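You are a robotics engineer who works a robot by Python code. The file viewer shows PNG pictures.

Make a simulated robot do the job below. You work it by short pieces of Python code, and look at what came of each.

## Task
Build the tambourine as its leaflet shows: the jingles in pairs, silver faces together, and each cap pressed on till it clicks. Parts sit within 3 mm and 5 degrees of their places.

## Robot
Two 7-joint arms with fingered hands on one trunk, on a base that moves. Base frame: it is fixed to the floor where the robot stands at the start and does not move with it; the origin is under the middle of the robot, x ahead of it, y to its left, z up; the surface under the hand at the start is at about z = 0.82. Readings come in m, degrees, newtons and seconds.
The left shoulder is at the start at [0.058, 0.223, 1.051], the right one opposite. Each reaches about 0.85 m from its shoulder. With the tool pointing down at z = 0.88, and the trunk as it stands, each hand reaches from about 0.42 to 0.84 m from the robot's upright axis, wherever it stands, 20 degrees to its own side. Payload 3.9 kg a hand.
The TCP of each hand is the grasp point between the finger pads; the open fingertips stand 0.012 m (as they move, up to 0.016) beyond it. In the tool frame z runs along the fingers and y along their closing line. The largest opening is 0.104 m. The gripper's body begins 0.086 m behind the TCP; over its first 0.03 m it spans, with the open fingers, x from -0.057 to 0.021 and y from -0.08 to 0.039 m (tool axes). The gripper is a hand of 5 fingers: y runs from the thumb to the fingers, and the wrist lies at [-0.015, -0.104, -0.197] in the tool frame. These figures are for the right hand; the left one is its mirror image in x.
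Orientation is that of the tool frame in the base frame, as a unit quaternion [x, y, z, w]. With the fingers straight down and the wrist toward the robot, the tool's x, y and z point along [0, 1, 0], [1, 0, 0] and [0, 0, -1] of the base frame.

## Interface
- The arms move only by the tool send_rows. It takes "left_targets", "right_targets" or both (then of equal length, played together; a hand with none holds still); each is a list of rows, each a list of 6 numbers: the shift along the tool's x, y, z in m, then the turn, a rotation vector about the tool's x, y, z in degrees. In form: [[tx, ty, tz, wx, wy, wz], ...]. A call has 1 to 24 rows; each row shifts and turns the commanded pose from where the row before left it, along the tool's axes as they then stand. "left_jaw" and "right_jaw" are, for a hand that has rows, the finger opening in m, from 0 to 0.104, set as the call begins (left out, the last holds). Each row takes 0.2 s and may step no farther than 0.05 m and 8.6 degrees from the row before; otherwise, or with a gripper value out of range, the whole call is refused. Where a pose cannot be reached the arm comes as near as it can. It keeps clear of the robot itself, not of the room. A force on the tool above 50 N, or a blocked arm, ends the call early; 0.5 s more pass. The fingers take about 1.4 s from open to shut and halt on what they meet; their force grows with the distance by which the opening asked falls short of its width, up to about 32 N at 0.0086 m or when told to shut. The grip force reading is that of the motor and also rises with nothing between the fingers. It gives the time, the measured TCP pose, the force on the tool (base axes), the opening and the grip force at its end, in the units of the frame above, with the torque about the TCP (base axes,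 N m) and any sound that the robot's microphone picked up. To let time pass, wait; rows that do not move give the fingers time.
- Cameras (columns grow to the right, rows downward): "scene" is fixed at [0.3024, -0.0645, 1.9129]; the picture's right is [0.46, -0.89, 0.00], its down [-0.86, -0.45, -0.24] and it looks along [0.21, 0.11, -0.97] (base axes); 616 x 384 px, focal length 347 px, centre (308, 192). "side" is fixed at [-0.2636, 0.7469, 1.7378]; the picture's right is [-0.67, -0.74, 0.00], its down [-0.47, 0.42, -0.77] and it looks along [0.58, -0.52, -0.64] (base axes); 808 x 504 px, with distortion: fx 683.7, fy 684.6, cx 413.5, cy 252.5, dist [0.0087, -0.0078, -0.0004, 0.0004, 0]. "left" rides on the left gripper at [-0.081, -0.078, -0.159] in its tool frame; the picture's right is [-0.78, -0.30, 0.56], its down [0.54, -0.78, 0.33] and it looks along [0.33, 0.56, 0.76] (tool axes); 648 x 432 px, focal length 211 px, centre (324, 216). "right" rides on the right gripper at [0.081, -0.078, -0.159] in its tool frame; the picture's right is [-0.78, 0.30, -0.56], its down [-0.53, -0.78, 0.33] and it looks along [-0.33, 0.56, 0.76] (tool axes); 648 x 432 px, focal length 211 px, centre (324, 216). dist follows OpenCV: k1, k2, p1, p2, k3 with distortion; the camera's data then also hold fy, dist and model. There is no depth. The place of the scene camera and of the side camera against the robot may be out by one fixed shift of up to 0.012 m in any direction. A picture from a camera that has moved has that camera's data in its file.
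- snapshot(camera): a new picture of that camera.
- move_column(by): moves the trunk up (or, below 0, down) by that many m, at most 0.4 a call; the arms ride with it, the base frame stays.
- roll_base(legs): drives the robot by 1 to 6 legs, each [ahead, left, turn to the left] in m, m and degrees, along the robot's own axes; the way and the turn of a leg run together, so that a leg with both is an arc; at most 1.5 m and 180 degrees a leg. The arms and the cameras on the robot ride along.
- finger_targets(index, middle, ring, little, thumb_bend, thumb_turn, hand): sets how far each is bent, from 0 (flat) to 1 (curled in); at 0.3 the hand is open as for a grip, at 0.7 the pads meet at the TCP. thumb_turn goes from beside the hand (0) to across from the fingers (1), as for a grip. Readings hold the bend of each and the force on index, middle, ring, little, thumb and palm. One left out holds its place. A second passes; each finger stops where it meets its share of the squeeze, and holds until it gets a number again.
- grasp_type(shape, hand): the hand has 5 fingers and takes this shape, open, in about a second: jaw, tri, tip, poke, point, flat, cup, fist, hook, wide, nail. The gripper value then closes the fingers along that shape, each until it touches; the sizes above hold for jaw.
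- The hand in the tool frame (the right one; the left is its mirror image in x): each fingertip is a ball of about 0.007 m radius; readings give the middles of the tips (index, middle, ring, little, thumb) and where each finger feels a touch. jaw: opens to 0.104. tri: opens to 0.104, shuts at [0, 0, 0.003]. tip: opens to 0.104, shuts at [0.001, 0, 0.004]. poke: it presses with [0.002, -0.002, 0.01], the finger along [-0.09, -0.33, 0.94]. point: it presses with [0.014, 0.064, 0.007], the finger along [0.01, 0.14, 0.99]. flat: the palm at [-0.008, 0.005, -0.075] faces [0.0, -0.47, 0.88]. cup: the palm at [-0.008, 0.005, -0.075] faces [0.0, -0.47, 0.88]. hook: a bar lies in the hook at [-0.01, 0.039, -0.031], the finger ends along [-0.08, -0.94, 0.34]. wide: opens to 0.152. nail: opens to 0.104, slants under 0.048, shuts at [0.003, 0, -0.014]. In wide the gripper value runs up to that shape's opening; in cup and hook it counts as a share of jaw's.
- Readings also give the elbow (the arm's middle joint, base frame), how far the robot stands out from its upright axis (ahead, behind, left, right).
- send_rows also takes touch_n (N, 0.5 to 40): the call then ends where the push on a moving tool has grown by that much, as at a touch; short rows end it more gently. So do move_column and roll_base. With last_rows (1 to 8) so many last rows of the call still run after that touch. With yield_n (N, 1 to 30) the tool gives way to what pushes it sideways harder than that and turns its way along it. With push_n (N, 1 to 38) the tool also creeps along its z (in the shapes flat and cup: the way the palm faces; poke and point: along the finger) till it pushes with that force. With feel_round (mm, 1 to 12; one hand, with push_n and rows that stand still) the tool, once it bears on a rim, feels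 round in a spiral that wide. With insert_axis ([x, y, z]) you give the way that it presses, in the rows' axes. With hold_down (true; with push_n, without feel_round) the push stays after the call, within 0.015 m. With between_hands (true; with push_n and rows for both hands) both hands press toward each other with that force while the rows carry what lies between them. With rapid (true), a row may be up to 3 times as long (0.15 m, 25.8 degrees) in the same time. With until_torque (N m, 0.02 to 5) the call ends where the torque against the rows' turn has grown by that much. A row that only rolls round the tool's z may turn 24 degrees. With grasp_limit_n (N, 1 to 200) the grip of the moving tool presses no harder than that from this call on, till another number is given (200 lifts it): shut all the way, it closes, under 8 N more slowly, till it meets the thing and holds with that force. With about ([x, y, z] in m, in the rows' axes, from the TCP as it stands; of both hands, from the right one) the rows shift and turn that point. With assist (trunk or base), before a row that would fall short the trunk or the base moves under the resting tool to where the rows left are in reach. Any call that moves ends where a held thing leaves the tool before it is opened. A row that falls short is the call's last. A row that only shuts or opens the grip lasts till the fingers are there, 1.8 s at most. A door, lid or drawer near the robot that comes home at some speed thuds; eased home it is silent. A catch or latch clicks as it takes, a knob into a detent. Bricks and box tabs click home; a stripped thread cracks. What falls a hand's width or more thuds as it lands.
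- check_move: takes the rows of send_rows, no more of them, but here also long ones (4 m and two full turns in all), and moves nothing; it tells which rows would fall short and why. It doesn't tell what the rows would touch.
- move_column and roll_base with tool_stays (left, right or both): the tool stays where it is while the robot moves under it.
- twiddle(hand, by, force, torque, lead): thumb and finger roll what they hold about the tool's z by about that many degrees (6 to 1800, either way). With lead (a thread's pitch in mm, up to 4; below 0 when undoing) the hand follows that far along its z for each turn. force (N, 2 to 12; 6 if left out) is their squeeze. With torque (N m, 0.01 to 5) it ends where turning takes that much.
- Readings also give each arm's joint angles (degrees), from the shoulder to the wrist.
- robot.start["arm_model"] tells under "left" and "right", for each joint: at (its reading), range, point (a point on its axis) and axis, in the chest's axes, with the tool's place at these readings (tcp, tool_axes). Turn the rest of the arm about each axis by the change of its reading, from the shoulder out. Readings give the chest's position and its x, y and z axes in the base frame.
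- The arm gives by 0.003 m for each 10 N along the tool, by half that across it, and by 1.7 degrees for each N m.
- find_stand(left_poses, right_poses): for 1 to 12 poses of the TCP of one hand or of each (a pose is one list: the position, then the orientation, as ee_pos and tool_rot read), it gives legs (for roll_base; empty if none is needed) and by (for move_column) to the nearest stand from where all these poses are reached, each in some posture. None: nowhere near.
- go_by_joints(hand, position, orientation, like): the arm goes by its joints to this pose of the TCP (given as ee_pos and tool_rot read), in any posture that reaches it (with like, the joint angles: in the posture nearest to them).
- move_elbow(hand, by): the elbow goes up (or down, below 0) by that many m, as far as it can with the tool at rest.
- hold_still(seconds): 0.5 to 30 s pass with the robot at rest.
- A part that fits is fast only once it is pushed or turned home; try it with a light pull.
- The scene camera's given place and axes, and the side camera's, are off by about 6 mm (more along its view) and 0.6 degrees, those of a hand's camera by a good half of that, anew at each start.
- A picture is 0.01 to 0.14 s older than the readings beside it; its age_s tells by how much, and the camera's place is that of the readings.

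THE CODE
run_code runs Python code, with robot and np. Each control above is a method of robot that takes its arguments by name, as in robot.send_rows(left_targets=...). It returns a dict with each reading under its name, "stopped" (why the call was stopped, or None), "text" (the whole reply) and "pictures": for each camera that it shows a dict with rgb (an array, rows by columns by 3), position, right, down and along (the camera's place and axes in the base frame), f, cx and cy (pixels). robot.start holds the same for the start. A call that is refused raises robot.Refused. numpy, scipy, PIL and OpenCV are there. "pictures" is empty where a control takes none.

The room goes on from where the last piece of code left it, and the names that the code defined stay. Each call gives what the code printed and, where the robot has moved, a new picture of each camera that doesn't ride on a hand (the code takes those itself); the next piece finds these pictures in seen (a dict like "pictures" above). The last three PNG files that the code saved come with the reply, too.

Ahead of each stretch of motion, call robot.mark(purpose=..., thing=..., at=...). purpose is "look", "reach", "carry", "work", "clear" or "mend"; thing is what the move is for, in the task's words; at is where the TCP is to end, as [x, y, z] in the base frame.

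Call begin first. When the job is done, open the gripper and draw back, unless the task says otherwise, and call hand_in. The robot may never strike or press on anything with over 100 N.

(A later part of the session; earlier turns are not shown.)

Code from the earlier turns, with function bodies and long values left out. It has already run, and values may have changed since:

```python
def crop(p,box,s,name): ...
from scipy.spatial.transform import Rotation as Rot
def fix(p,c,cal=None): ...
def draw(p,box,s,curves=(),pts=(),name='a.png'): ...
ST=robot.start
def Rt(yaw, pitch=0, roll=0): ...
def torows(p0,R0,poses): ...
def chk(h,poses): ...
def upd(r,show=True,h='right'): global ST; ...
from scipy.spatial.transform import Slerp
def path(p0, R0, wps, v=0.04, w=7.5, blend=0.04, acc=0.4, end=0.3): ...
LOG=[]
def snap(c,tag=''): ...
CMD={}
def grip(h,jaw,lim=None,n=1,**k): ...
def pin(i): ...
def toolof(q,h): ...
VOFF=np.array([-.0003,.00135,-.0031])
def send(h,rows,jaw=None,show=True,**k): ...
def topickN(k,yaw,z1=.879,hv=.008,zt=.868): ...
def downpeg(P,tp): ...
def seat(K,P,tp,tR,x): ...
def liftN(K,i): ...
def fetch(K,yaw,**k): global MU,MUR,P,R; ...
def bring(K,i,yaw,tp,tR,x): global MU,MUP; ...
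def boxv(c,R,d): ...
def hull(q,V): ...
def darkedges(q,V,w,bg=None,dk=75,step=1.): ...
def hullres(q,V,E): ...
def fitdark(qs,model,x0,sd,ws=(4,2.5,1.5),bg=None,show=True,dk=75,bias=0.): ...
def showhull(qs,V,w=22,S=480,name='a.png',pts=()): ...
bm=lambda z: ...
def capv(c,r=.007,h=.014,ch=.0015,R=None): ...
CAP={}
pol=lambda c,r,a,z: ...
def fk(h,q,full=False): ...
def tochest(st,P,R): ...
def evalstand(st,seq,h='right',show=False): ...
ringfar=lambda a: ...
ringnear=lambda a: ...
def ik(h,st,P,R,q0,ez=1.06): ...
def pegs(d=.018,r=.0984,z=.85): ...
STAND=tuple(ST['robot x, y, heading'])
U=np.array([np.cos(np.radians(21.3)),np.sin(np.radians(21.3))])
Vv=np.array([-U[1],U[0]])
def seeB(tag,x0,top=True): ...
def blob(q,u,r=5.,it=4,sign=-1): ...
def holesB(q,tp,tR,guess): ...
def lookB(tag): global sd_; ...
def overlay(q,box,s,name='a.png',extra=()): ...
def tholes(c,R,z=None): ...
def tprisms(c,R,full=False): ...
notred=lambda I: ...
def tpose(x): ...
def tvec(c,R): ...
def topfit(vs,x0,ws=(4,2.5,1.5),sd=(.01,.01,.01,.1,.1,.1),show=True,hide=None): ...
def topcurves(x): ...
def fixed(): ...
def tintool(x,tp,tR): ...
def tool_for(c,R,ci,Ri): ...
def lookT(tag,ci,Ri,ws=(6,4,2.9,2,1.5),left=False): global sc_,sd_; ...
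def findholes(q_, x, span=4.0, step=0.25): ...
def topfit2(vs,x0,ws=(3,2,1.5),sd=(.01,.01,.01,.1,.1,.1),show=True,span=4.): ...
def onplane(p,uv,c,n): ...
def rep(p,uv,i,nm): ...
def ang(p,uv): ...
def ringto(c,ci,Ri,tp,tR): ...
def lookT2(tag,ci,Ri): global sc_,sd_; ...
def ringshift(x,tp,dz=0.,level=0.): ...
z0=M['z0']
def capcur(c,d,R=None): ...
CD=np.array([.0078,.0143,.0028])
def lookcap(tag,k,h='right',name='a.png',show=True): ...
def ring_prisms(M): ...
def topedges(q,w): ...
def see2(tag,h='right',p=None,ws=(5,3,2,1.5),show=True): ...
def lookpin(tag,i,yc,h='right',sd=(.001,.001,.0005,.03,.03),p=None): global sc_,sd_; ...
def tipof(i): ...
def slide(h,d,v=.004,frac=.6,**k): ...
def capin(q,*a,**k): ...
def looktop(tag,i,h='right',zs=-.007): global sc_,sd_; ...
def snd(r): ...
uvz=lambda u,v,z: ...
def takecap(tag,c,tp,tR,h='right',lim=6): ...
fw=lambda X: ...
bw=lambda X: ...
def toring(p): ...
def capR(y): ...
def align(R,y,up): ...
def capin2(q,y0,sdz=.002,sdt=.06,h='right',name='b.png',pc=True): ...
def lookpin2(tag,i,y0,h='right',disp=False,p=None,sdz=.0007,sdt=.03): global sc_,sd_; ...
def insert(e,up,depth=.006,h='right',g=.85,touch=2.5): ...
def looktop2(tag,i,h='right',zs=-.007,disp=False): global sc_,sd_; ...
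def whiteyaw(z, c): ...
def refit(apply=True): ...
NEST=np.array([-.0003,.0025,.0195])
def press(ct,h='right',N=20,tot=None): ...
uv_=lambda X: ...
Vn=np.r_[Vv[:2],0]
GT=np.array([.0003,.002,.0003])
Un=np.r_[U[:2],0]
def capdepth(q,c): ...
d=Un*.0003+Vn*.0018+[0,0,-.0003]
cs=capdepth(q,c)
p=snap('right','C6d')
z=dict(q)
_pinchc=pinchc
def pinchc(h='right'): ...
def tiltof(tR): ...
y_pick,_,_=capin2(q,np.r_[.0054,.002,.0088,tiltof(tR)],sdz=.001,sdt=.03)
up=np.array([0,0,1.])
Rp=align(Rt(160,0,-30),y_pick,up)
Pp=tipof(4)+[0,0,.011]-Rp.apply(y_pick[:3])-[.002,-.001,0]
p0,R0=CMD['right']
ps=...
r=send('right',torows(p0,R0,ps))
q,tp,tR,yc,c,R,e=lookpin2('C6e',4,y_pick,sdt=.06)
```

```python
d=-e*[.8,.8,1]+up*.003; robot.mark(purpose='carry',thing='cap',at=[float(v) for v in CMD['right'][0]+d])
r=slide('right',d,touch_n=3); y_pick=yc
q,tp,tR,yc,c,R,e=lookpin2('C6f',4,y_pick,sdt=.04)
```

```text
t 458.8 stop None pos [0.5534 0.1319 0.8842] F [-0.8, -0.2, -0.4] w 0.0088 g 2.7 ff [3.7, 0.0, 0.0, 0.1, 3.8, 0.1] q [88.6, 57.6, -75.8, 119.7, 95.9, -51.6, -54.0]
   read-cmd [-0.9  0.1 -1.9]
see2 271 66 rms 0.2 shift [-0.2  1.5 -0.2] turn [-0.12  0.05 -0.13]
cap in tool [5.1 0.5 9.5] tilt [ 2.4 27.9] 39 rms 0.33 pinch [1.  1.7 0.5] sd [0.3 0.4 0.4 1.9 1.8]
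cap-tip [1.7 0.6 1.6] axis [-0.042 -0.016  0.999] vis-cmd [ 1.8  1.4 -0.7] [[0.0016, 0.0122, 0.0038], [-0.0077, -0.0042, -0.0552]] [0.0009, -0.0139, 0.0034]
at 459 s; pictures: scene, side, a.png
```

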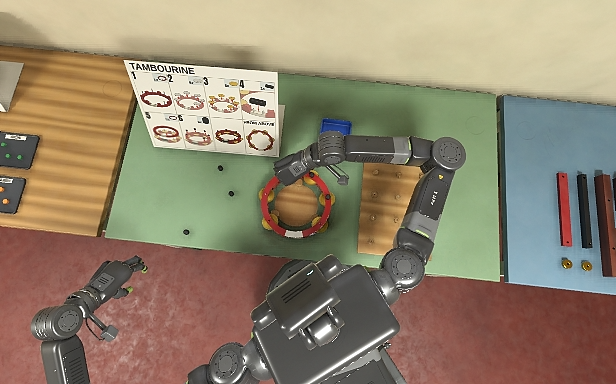

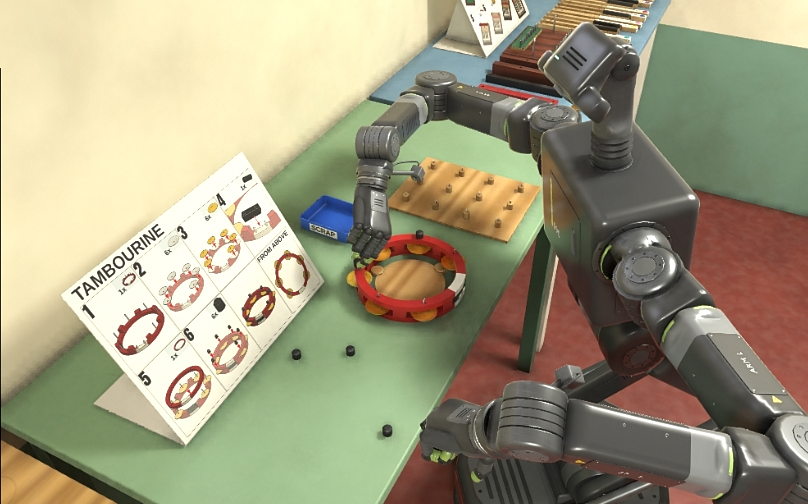

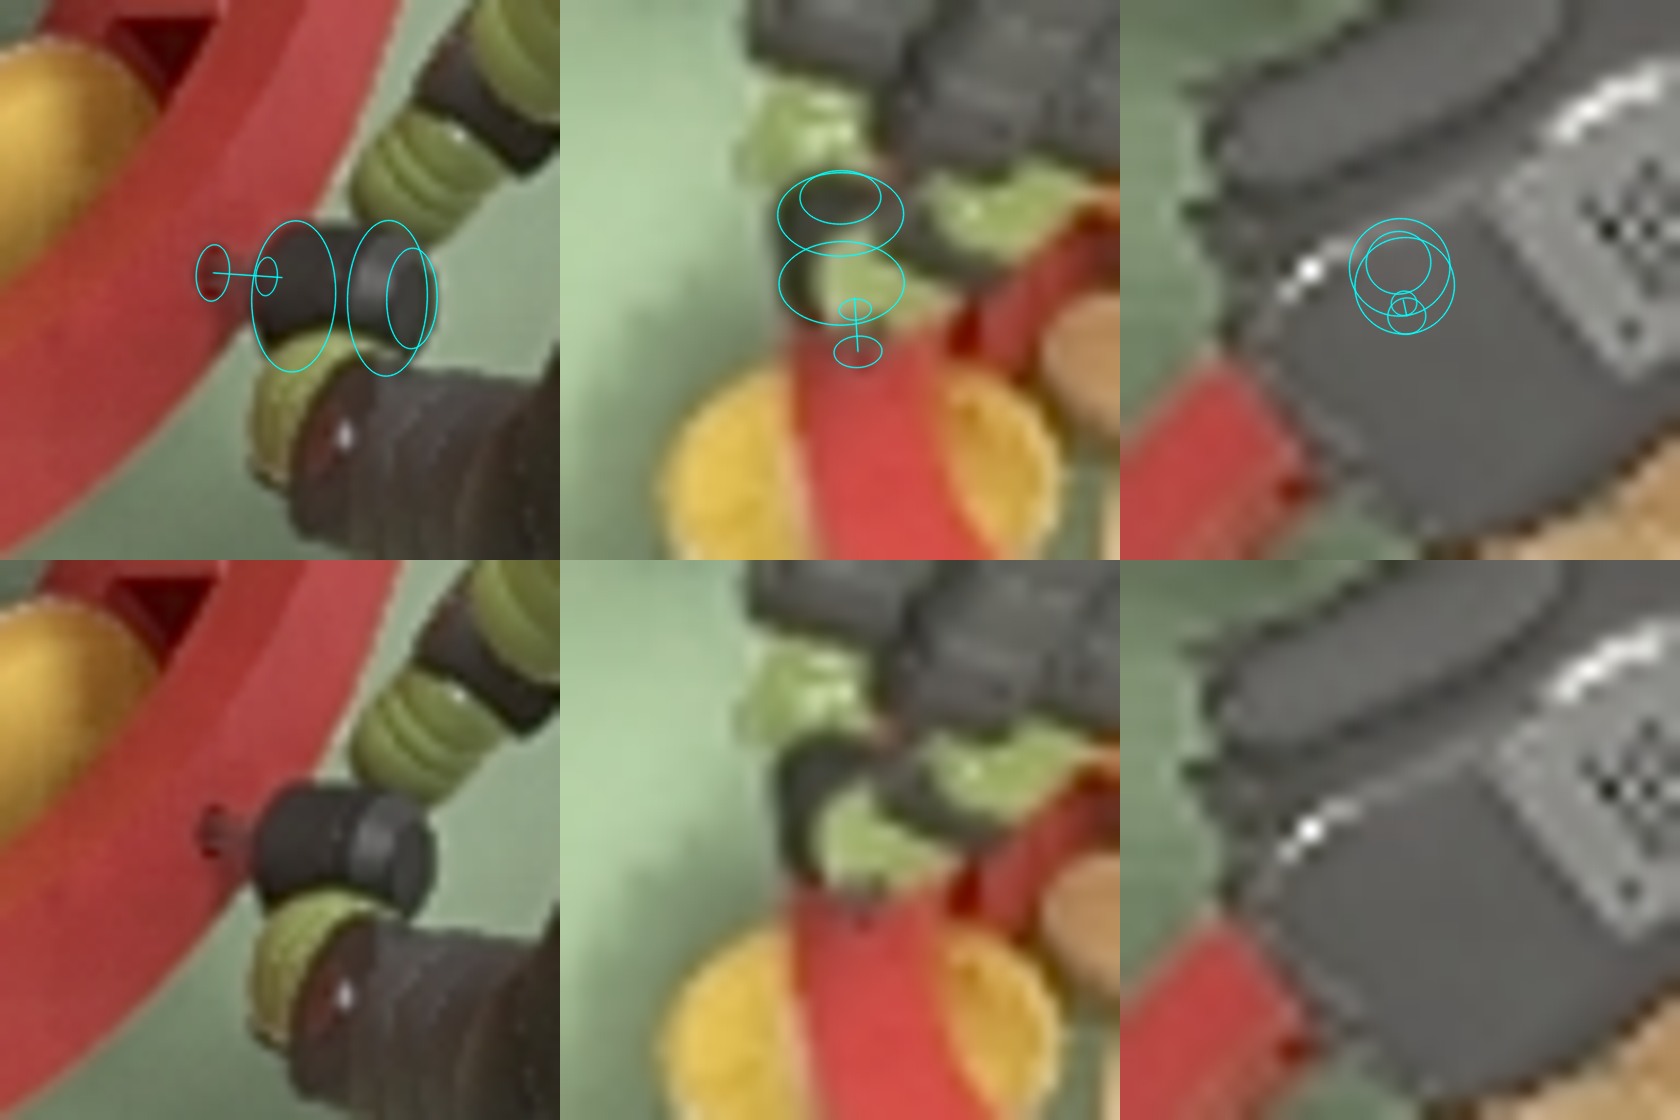

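```python
r=insert(e+[.0002,.0003,0],up,.006,g=.8); y_pick=yc
q,tp,tR,yc,c,R,e=lookpin2('C6g',4,y_pick,sdz=.001,sdt=.1)
```

```text
t 460.7 stop None pos [0.5519 0.1283 0.8767] F [0.3, 0.3, -0.3] w 0.0088 g 2.9 ff [3.8, 0.0, 0.0, 0.0, 3.5, 0.1] q [87.7, 58.0, -76.1, 120.3, 95.0, -50.9, -53.9]
   read-cmd [-0.8 -2.8 -1.8]
   SOUND: []
see2 268 61 rms 0.21 shift [-0.8  1.6  1.4] turn [-0.09  0.11 -0.11]
cap in tool [ 4.2  0.9 10. ] tilt [-0.5 23.4] 37 rms 0.24 pinch [0.5 1.5 1.2] sd [0.5 0.6 0.5 3.7 3.4]
cap-tip [ 0.  -0.8 -5.4] axis [-0.021 -0.106  0.994] vis-cmd [ 1.6 -0.3 -0.2] [[0.0006, 0.0118, 0.0053], [-0.0077, -0.0042, -0.0552]] [0.0009, -0.0139, 0.0034]
at 461 s; pictures: scene, side, a.png
```

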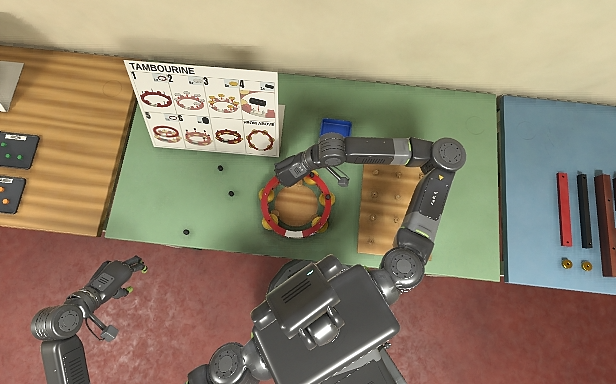

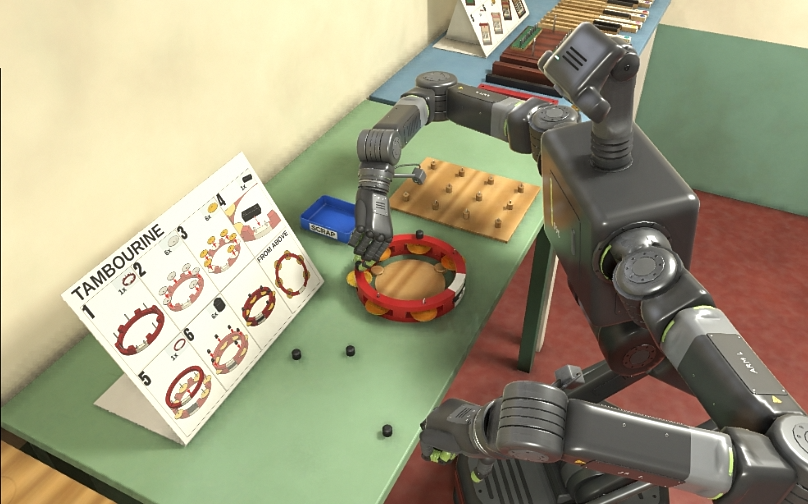

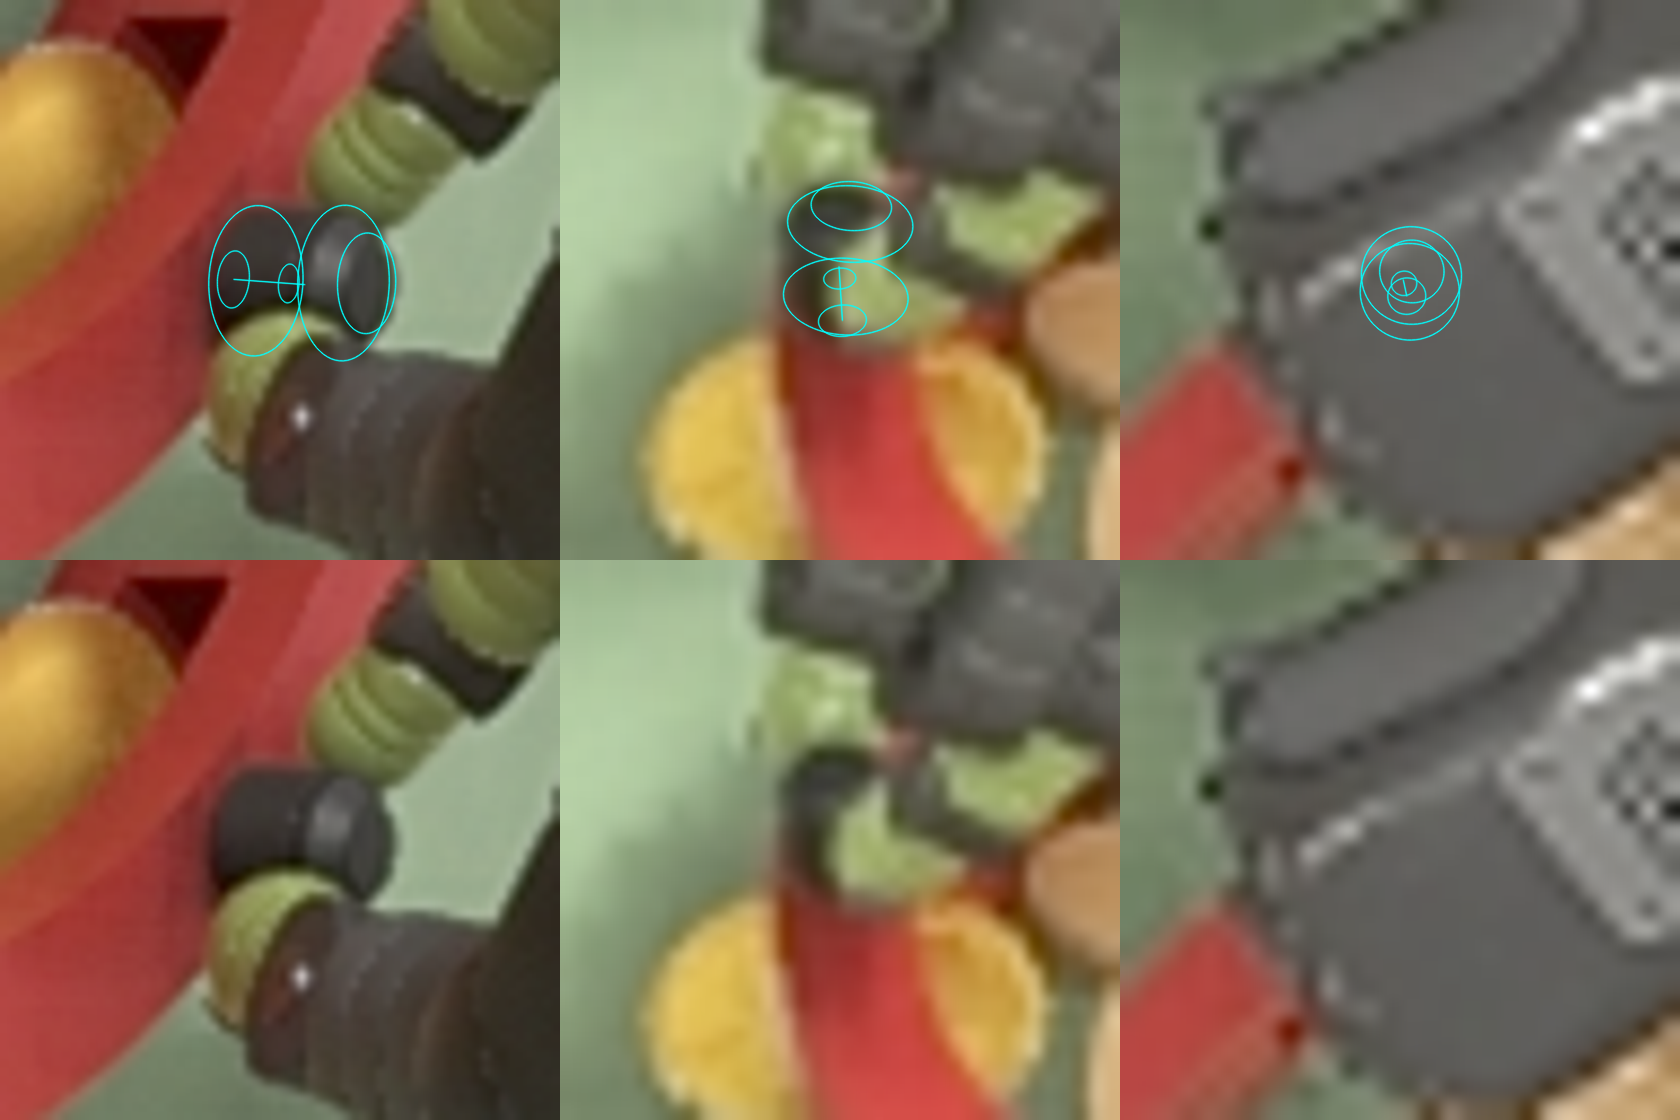

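```python
p0,R0=CMD['right']; robot.mark(purpose='clear',thing='cap',at=[float(v) for v in p0+[0,0,.025]])
r=grip('right',.026); snd(r)
q,tp,tR,c,ct=looktop2('C6h',4,zs=-.0065)
for nm,P in [('c1',np.r_[CAP[1][:2],.834]),('c2',np.r_[CAP[2][:2],.834]),('c3',np.r_[CAP[3][:2],.834])]+[('pin%d'%i,pin(i)+[0,0,.008]) for i in(4,5,6,1)]:
    print(nm,'R',[(y,round(evalstand(STAND,[('a',(P+[0,0,.02],Rt(y))),('b',(P,Rt(y)))],'right')[0])) for y in range(90,211,20)])
```

```text
t 462.3 stop None pos [0.5521 0.1284 0.8769] F [0.6, 0.1, 0.1] w 0.0286 g 0.0 ff [0.1, 0.1, 0.0, 0.0, 0.0, 0.0] q [87.7, 58.0, -76.1, 120.2, 95.0, -50.9, -54.0]
   read-cmd [-0.6 -2.7 -1.6]
   tips [0.0004, 0.0199, 0.004] [-0.0091, -0.0042, -0.0471] [0.0, -0.0208, 0.0038] []
   SOUND: []
see2 261 62 rms 0.21 shift [-0.9  1.6  1.4] turn [-0.11  0.11 -0.14]
cap-tip [-0.  -0.1 -7.5] gap 1.5 cap in tool [ 4.9  1.3 12.3] [[0.0004, 0.0199, 0.004], [-0.0091, -0.0042, -0.0471]] [0.0, -0.0208, 0.0038]
c1 R [(90, 37), (110, 38), (130, 36), (150, 30), (170, 18), (190, -17), (210, -36)]
c2 R [(90, 41), (110, 44), (130, 44), (150, 41), (170, 36), (190, 28), (210, 16)]
c3 R [(90, 11), (110, 14), (130, 16), (150, 14), (170, 8), (190, -8), (210, -32)]
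pin4 R [(90, 20), (110, 26), (130, 34), (150, 42), (170, 34), (190, 23), (210, 14)]
pin5 R [(90, 19), (110, 23), (130, 30), (150, 38), (170, 41), (190, 29), (210, 19)]
pin6 R [(90, 7), (110, 9), (130, 15), (150, 22), (170, 30), (190, 38), (210, 28)]
pin1 R [(90, -63), (110, -46), (130, -22), (150, 1), (170, 7), (190, 13), (210, 18)]
at 462 s; pictures: scene, side, a.png
```

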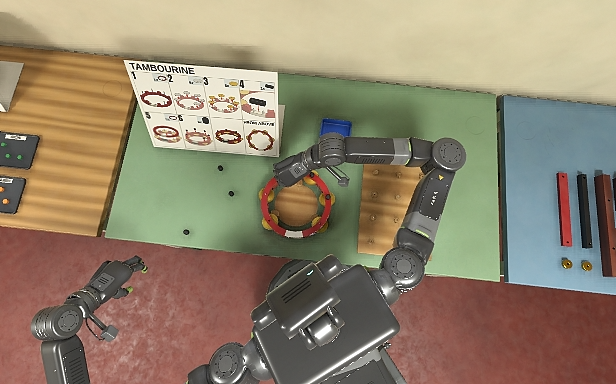

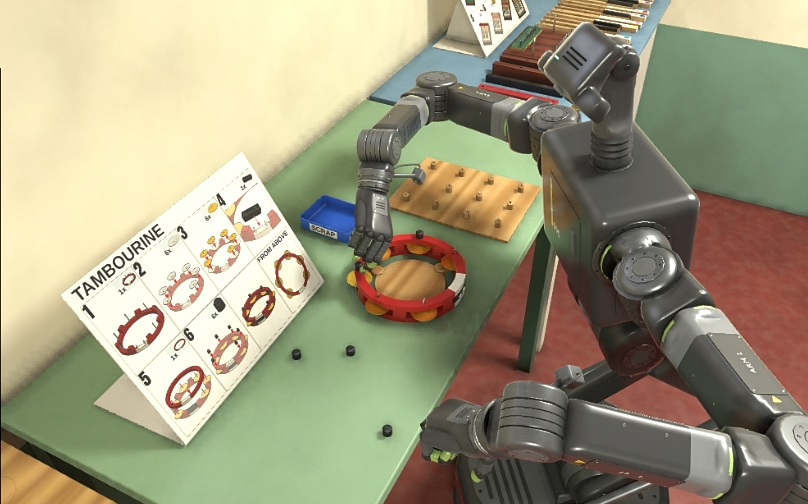

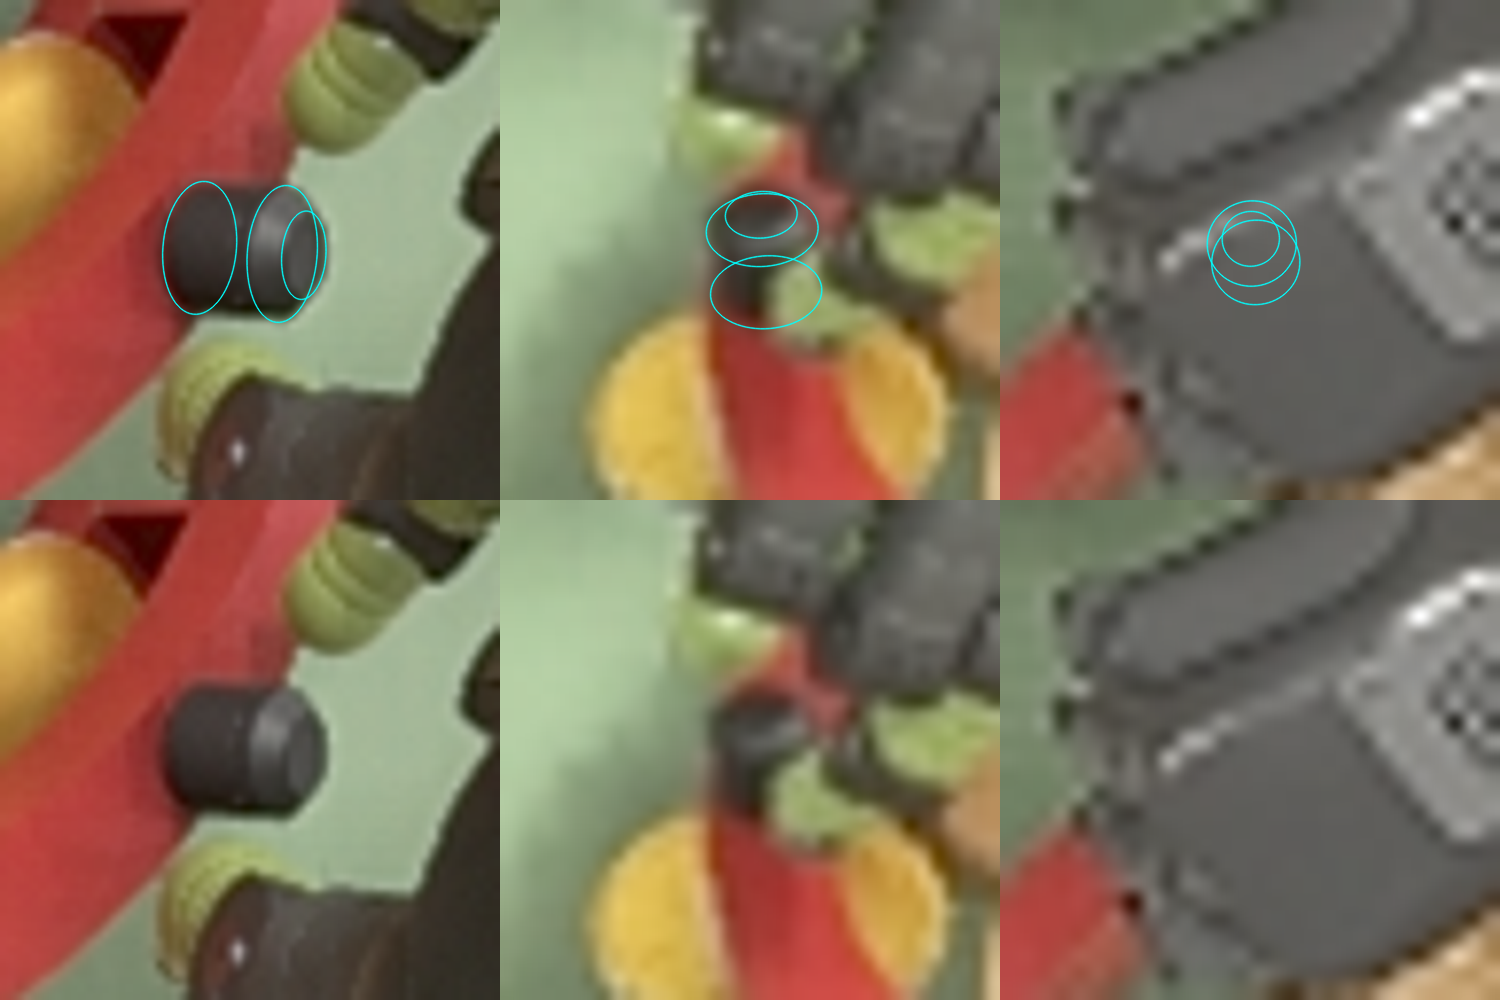

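```python
Rn=Rt(148); Pn=c+[0,0,.0075]-Rn.apply(NEST)-[.001,-.001,0]; p0,R0=CMD['right']; print(Pn)
ps=path(p0,R0,[(p0+[0,0,.014],Slerp([0,1],Rot.concatenate([R0,Rn]))(.15)),(Pn,Rn)],v=.012,w=7,blend=.01,acc=.5,end=.35); print(len(ps),chk('right',ps)[:25])
robot.mark(purpose='reach',thing='cap',at=[float(v) for v in Pn])
r=send('right',torows(p0,R0,ps)); r=upd(robot.grasp_type(shape='tri',hand='right'),True,'right')
r=grip('right',0.,12); snd(r)
q,tp,tR,c,ct=looktop2('C6i',4,zs=-.0072); refit(False);
```

```text
[0.5547 0.1324 0.8925]
7 every row is in reach
rig
t 464.1 stop None pos [0.5546 0.1311 0.8907] F [-0.2, 0.2, 0.7] w 0.0287 g 0.0 ff [0.0, 0.0, 0.0, 0.1, 0.0, 0.0] q [94.1, 47.1, -77.6, 102.0, 110.9, -69.7, -38.6]
   read-cmd [-0.1 -1.3 -1.8]
t 465.0 stop None pos [0.5548 0.1311 0.8906] F [-0.3, 0.4, 0.4] w 0.0959 g 0.1 ff [0.0, 0.0, 0.0, 0.0, 0.0, 0.1] q [94.0, 47.2, -77.5, 102.1, 110.9, -69.6, -38.6]
t 470.6 stop None pos [0.5549 0.1312 0.8907] F [-0.5, -0.3, 0.5] w 0.0243 g 0.1 ff [0.1, 0.0, 0.0, 0.0, 0.0, 0.1] q [94.0, 47.2, -77.5, 102.0, 110.9, -69.6, -38.6]
   read-cmd [ 0.2 -1.2 -1.8]
   tips [0.0089, 0.0537, 0.0046] [-0.0083, 0.0033, 0.0041] [-0.0003, -0.0065, 0.0015] []
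   SOUND: []
see2 375 78 rms 0.21 shift [-1.1 -1.6  0.2] turn [ 0.05  0.07 -0.11]
cap-tip [ 0.  -0.  -8.6] gap 0.4 cap in tool [-0.6  3.2 26.7] [[0.0089, 0.0537, 0.0046], [-0.0083, 0.0033, 0.0041]] [-0.0003, -0.0065, 0.0015]
ring [0.4894 0.0566 0.8526] tilt [0.04 0.04] shift [ 0.  -0.1] white yaw side/scene [-155.92 -155.8 ] model -155.86
at 473 s; pictures: scene, side, a.png
```

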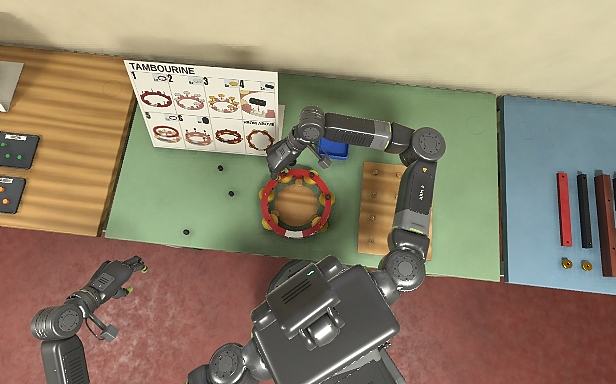

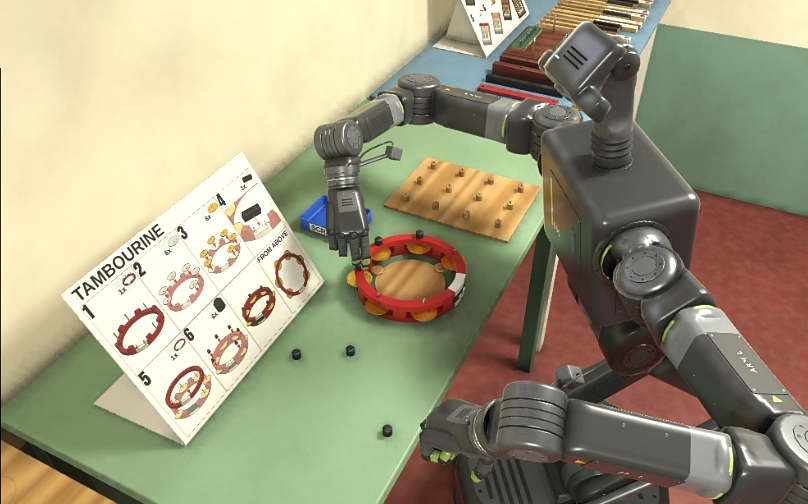

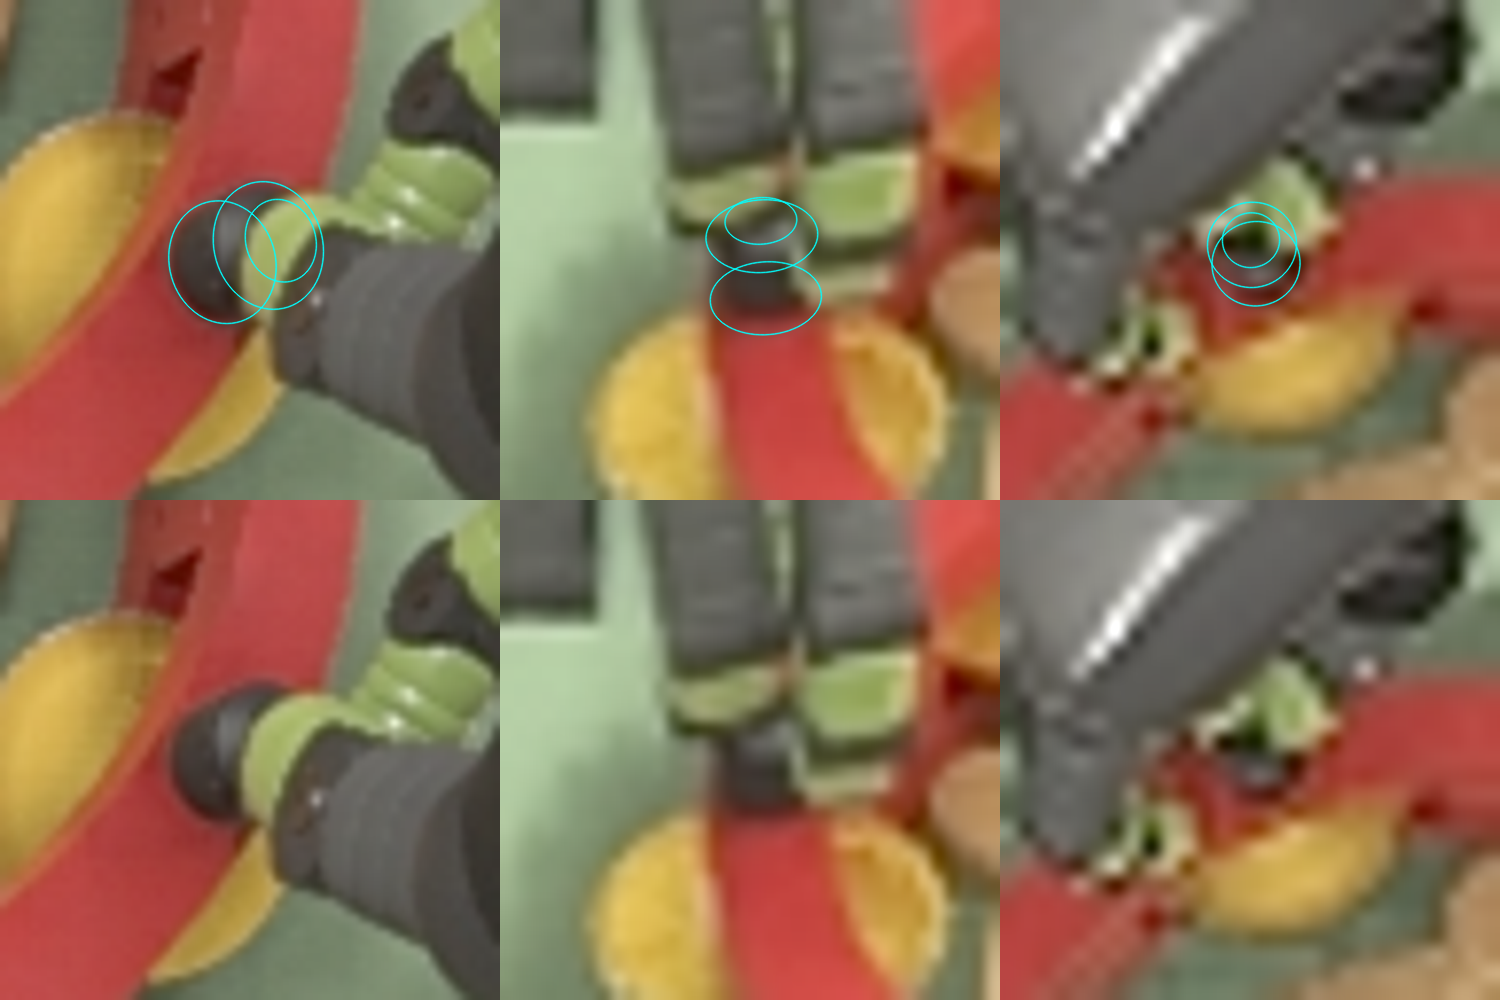

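```python
r=robot.snapshot(camera='right'); print([l for l in r['text'].split('\n') if l.startswith('right') or l.startswith('clock')]); print([l for l in ST['text'].split('\n') if not l.startswith('left')]); crop(r['pictures']['right'],(200,100,480,340),4,'a.png')
```

```text
[]
['clock: 470.6', 'right_ee_pos: [0.5549, 0.1312, 0.8907]', 'right_tool_rot: [-0.485, 0.875, -0.002, -0.002]', 'right_ft_force: [-0.5, -0.3, 0.5]', 'right_mean force: [-0.03, -0.02, -0.01]', 'right_ft_torque: [-0.01, -0.02, -0.01]', 'right_gripper_width: 0.0243', 'right_grasp_force: 0.1', 'right_shape: tri', 'right_bend: [0.34, 0.71, 0.95, 0.97, 0.72, 1.0]', 'right_finger forces: [0.1, 0.0, 0.0, 0.0, 0.0, 0.1]', 'right_fingertips: [[0.0089, 0.0537, 0.0046], [-0.0083, 0.0033, 0.0041], [-0.0248, -0.0065, -0.0556], [-0.0367, -0.008, -0.0615], [-0.0003, -0.0065, 0.0015]]', 'right_joint angles: [94.0, 47.2, -77.5, 102.0, 110.9, -69.6, -38.6]', 'right_elbow: [0.7405, -0.1942, 1.0378]', "right joints allow a turn about the tool's z of: [190.0, -140.0]", 'trunk travel left (down, up): [-0.181, 0.21]', 'robot x, y, heading: [0.206, -0.199, 57.2]', 'stands out: [0.535, 0.422, 0.614, 0.521]', 'chest position: [0.2147, -0.1836, 1.0628]', 'chest axes: [[0.5347, 0.83, -0.1589], [-0.8407, 0.5414, -0.001], [0.0852, 0.1342, 0.9873]]']
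at 473 s; pictures: a.png
```

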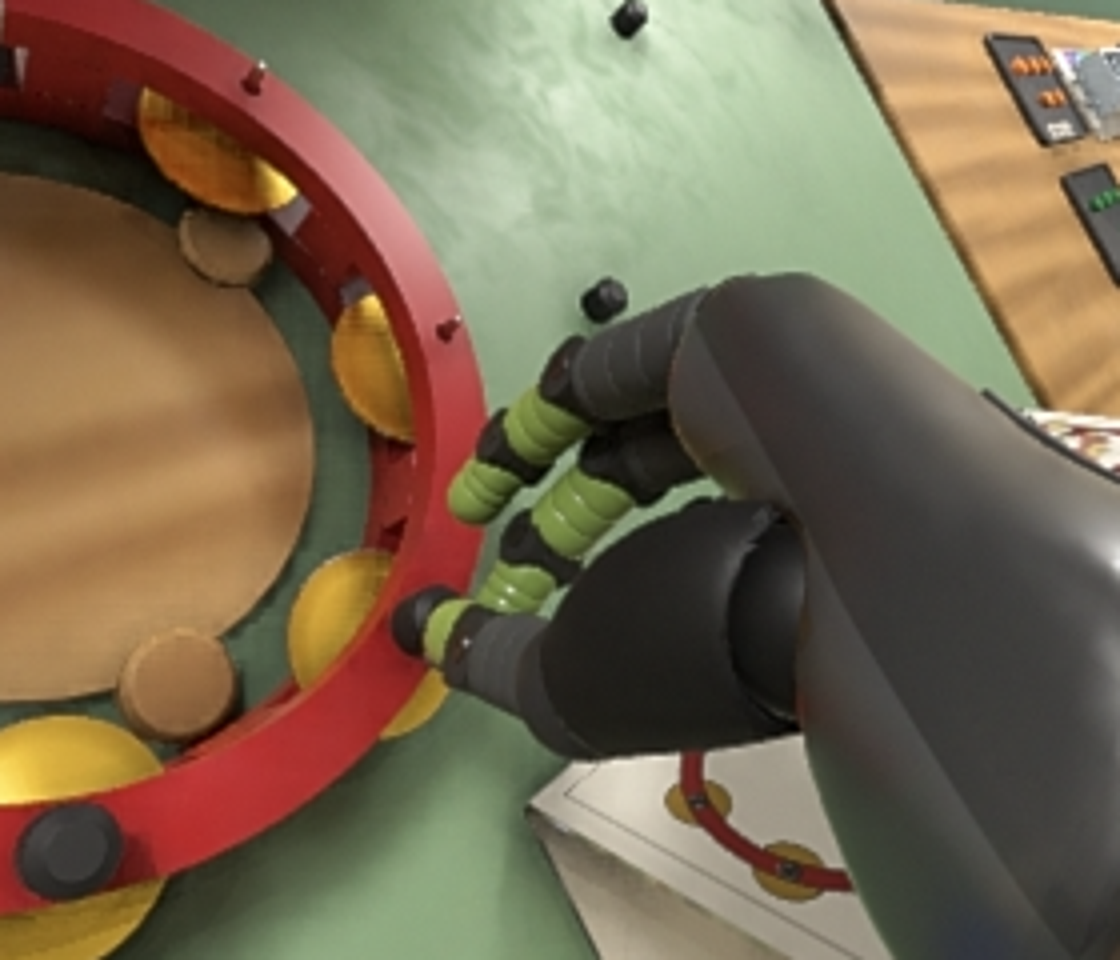

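```python
r=grip('right',.012)
if r['right_fingertips'][0][1]<.02:
    r=grip('right',0.)
    q,tp,tR,c,ct=looktop2('C6j',4,zs=-.0072)
```

```text
t 473.1 stop None pos [0.5549 0.1312 0.8907] F [0.6, -0.6, -0.1] w 0.0103 g 0.1 ff [0.1, 0.0, 0.1, 0.0, 0.0, 0.0] q [94.0, 47.2, -77.5, 102.0, 110.9, -69.6, -38.6]
   read-cmd [ 0.2 -1.2 -1.8]
   tips [0.0082, 0.0128, 0.003] [-0.0077, 0.0123, 0.0031] [-0.0005, -0.0143, 0.0023] []
t 474.1 stop None pos [0.5549 0.1312 0.8907] F [0.1, 0.1, 0.4] w 0.0 g 12.1 ff [0.0, 0.0, 0.0, 0.0, 0.0, 0.0] q [94.0, 47.2, -77.5, 102.0, 110.9, -69.6, -38.6]
   read-cmd [ 0.2 -1.2 -1.8]
   tips [0.0096, 0.0045, 0.0039] [-0.0089, 0.0029, 0.0034] [0.0, -0.0036, 0.0033] []
see2 356 74 rms 0.21 shift [-1.1 -1.7  0.2] turn [ 0.05  0.07 -0.11]
cap-tip [ 0.2  0.1 -8.8] gap 0.3 cap in tool [-0.7  3.2 26.8] [[0.0096, 0.0045, 0.0039], [-0.0089, 0.0029, 0.0034]] [0.0, -0.0036, 0.0033]
at 474 s; pictures: scene, side, a.png
```

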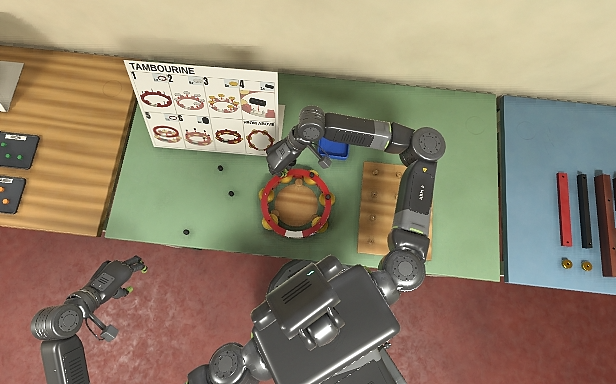

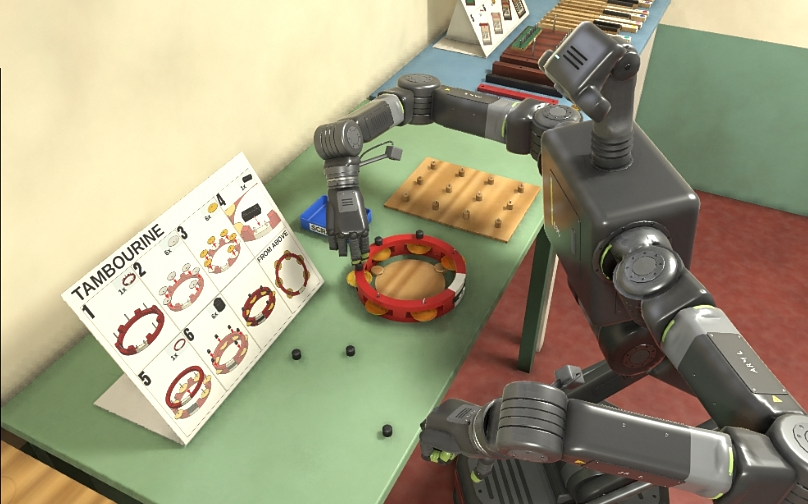

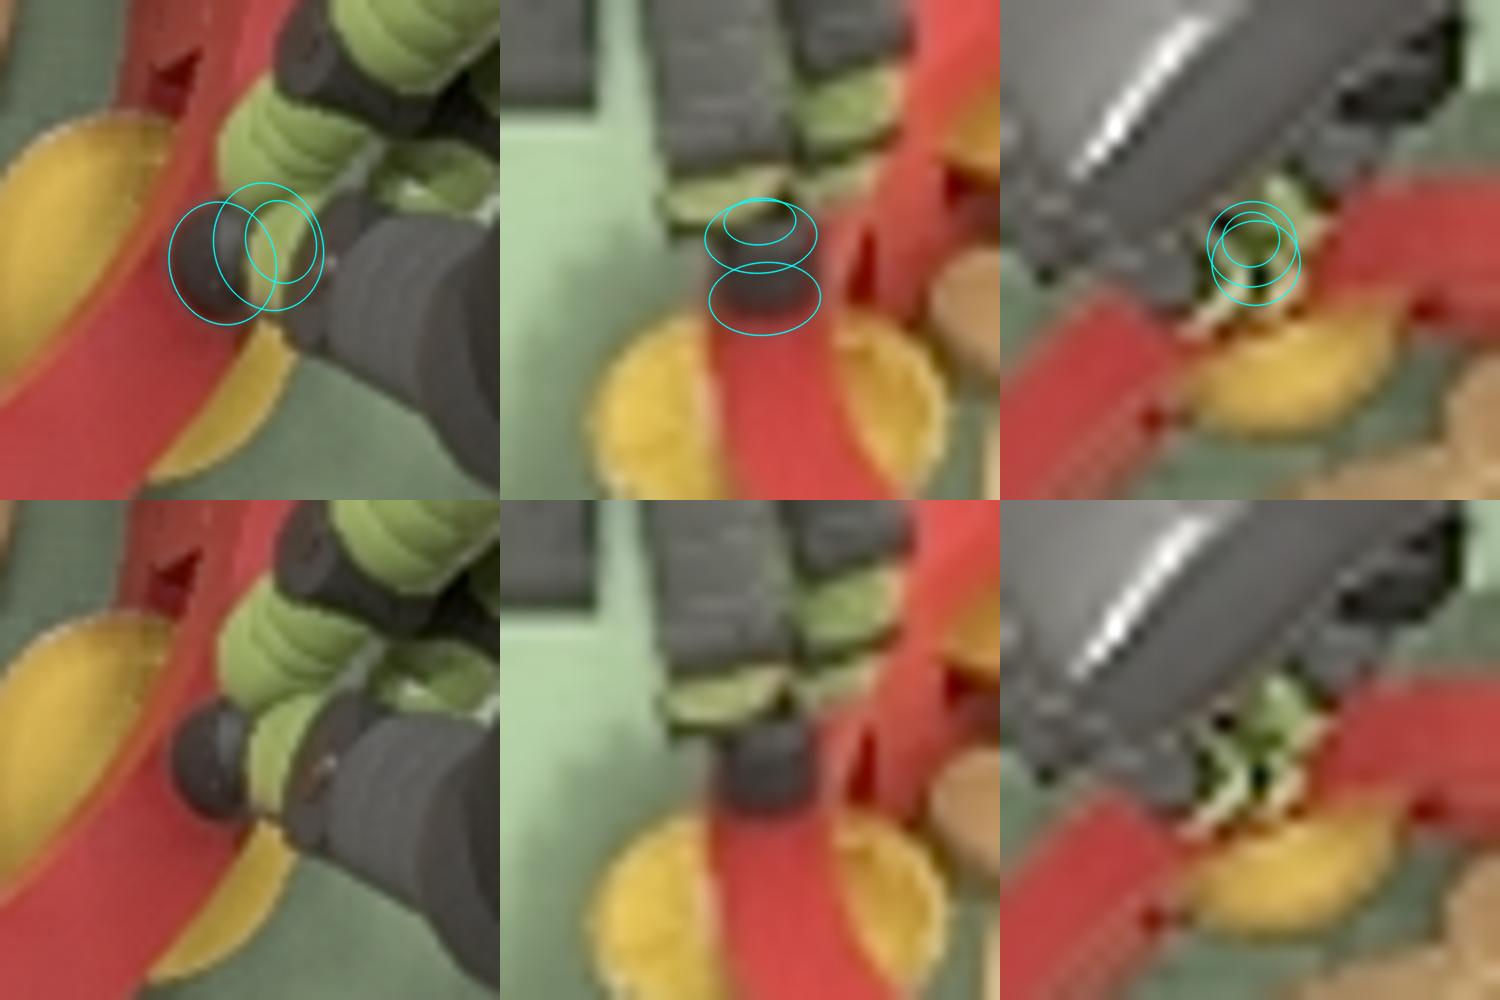

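```python
r=press(np.array([.0001,.0024,.025]))
q,tp,tR,c,ct=looktop2('C6k',4,zs=-.0087); refit(False);
```

```text
t 477.1 stop stopped in row 11 (right hand): the force on the tool changed by as much as was asked; the commanded pose now lies on the row's line, as far along as the tool got pos [0.554  0.1321 0.8851] F [0.3, 1.3, 2.3] w 0.0 g 8.0 ff [0.0, 0.0, 0.1, 0.1, 0.0, 0.0] q [93.1, 47.3, -77.2, 102.3, 109.8, -69.0, -38.8]
   read-cmd [0. 0. 0.]
   SOUND: ['heard: snap']
11 [[0.0093, 0.0047, 0.0039], [-0.0084, 0.0023, 0.0036]] [0.0012, -0.003, 0.0024] None
see2 339 73 rms 0.2 shift [-1.5 -1.8  0.7] turn [ 0.05  0.01 -0.1 ]
cap-tip [-0.2 -0.  -9.5] gap -0.5 cap in tool [ 1.4  2.7 22.1] [[0.0093, 0.0047, 0.0039], [-0.0084, 0.0023, 0.0036]] [0.0012, -0.003, 0.0024]
ring [0.4894 0.0566 0.8526] tilt [0.01 0.09] shift [ 0.1 -0. ] white yaw side/scene [-155.89 -155.79] model -155.86
at 477 s; pictures: scene, side, a.png
```

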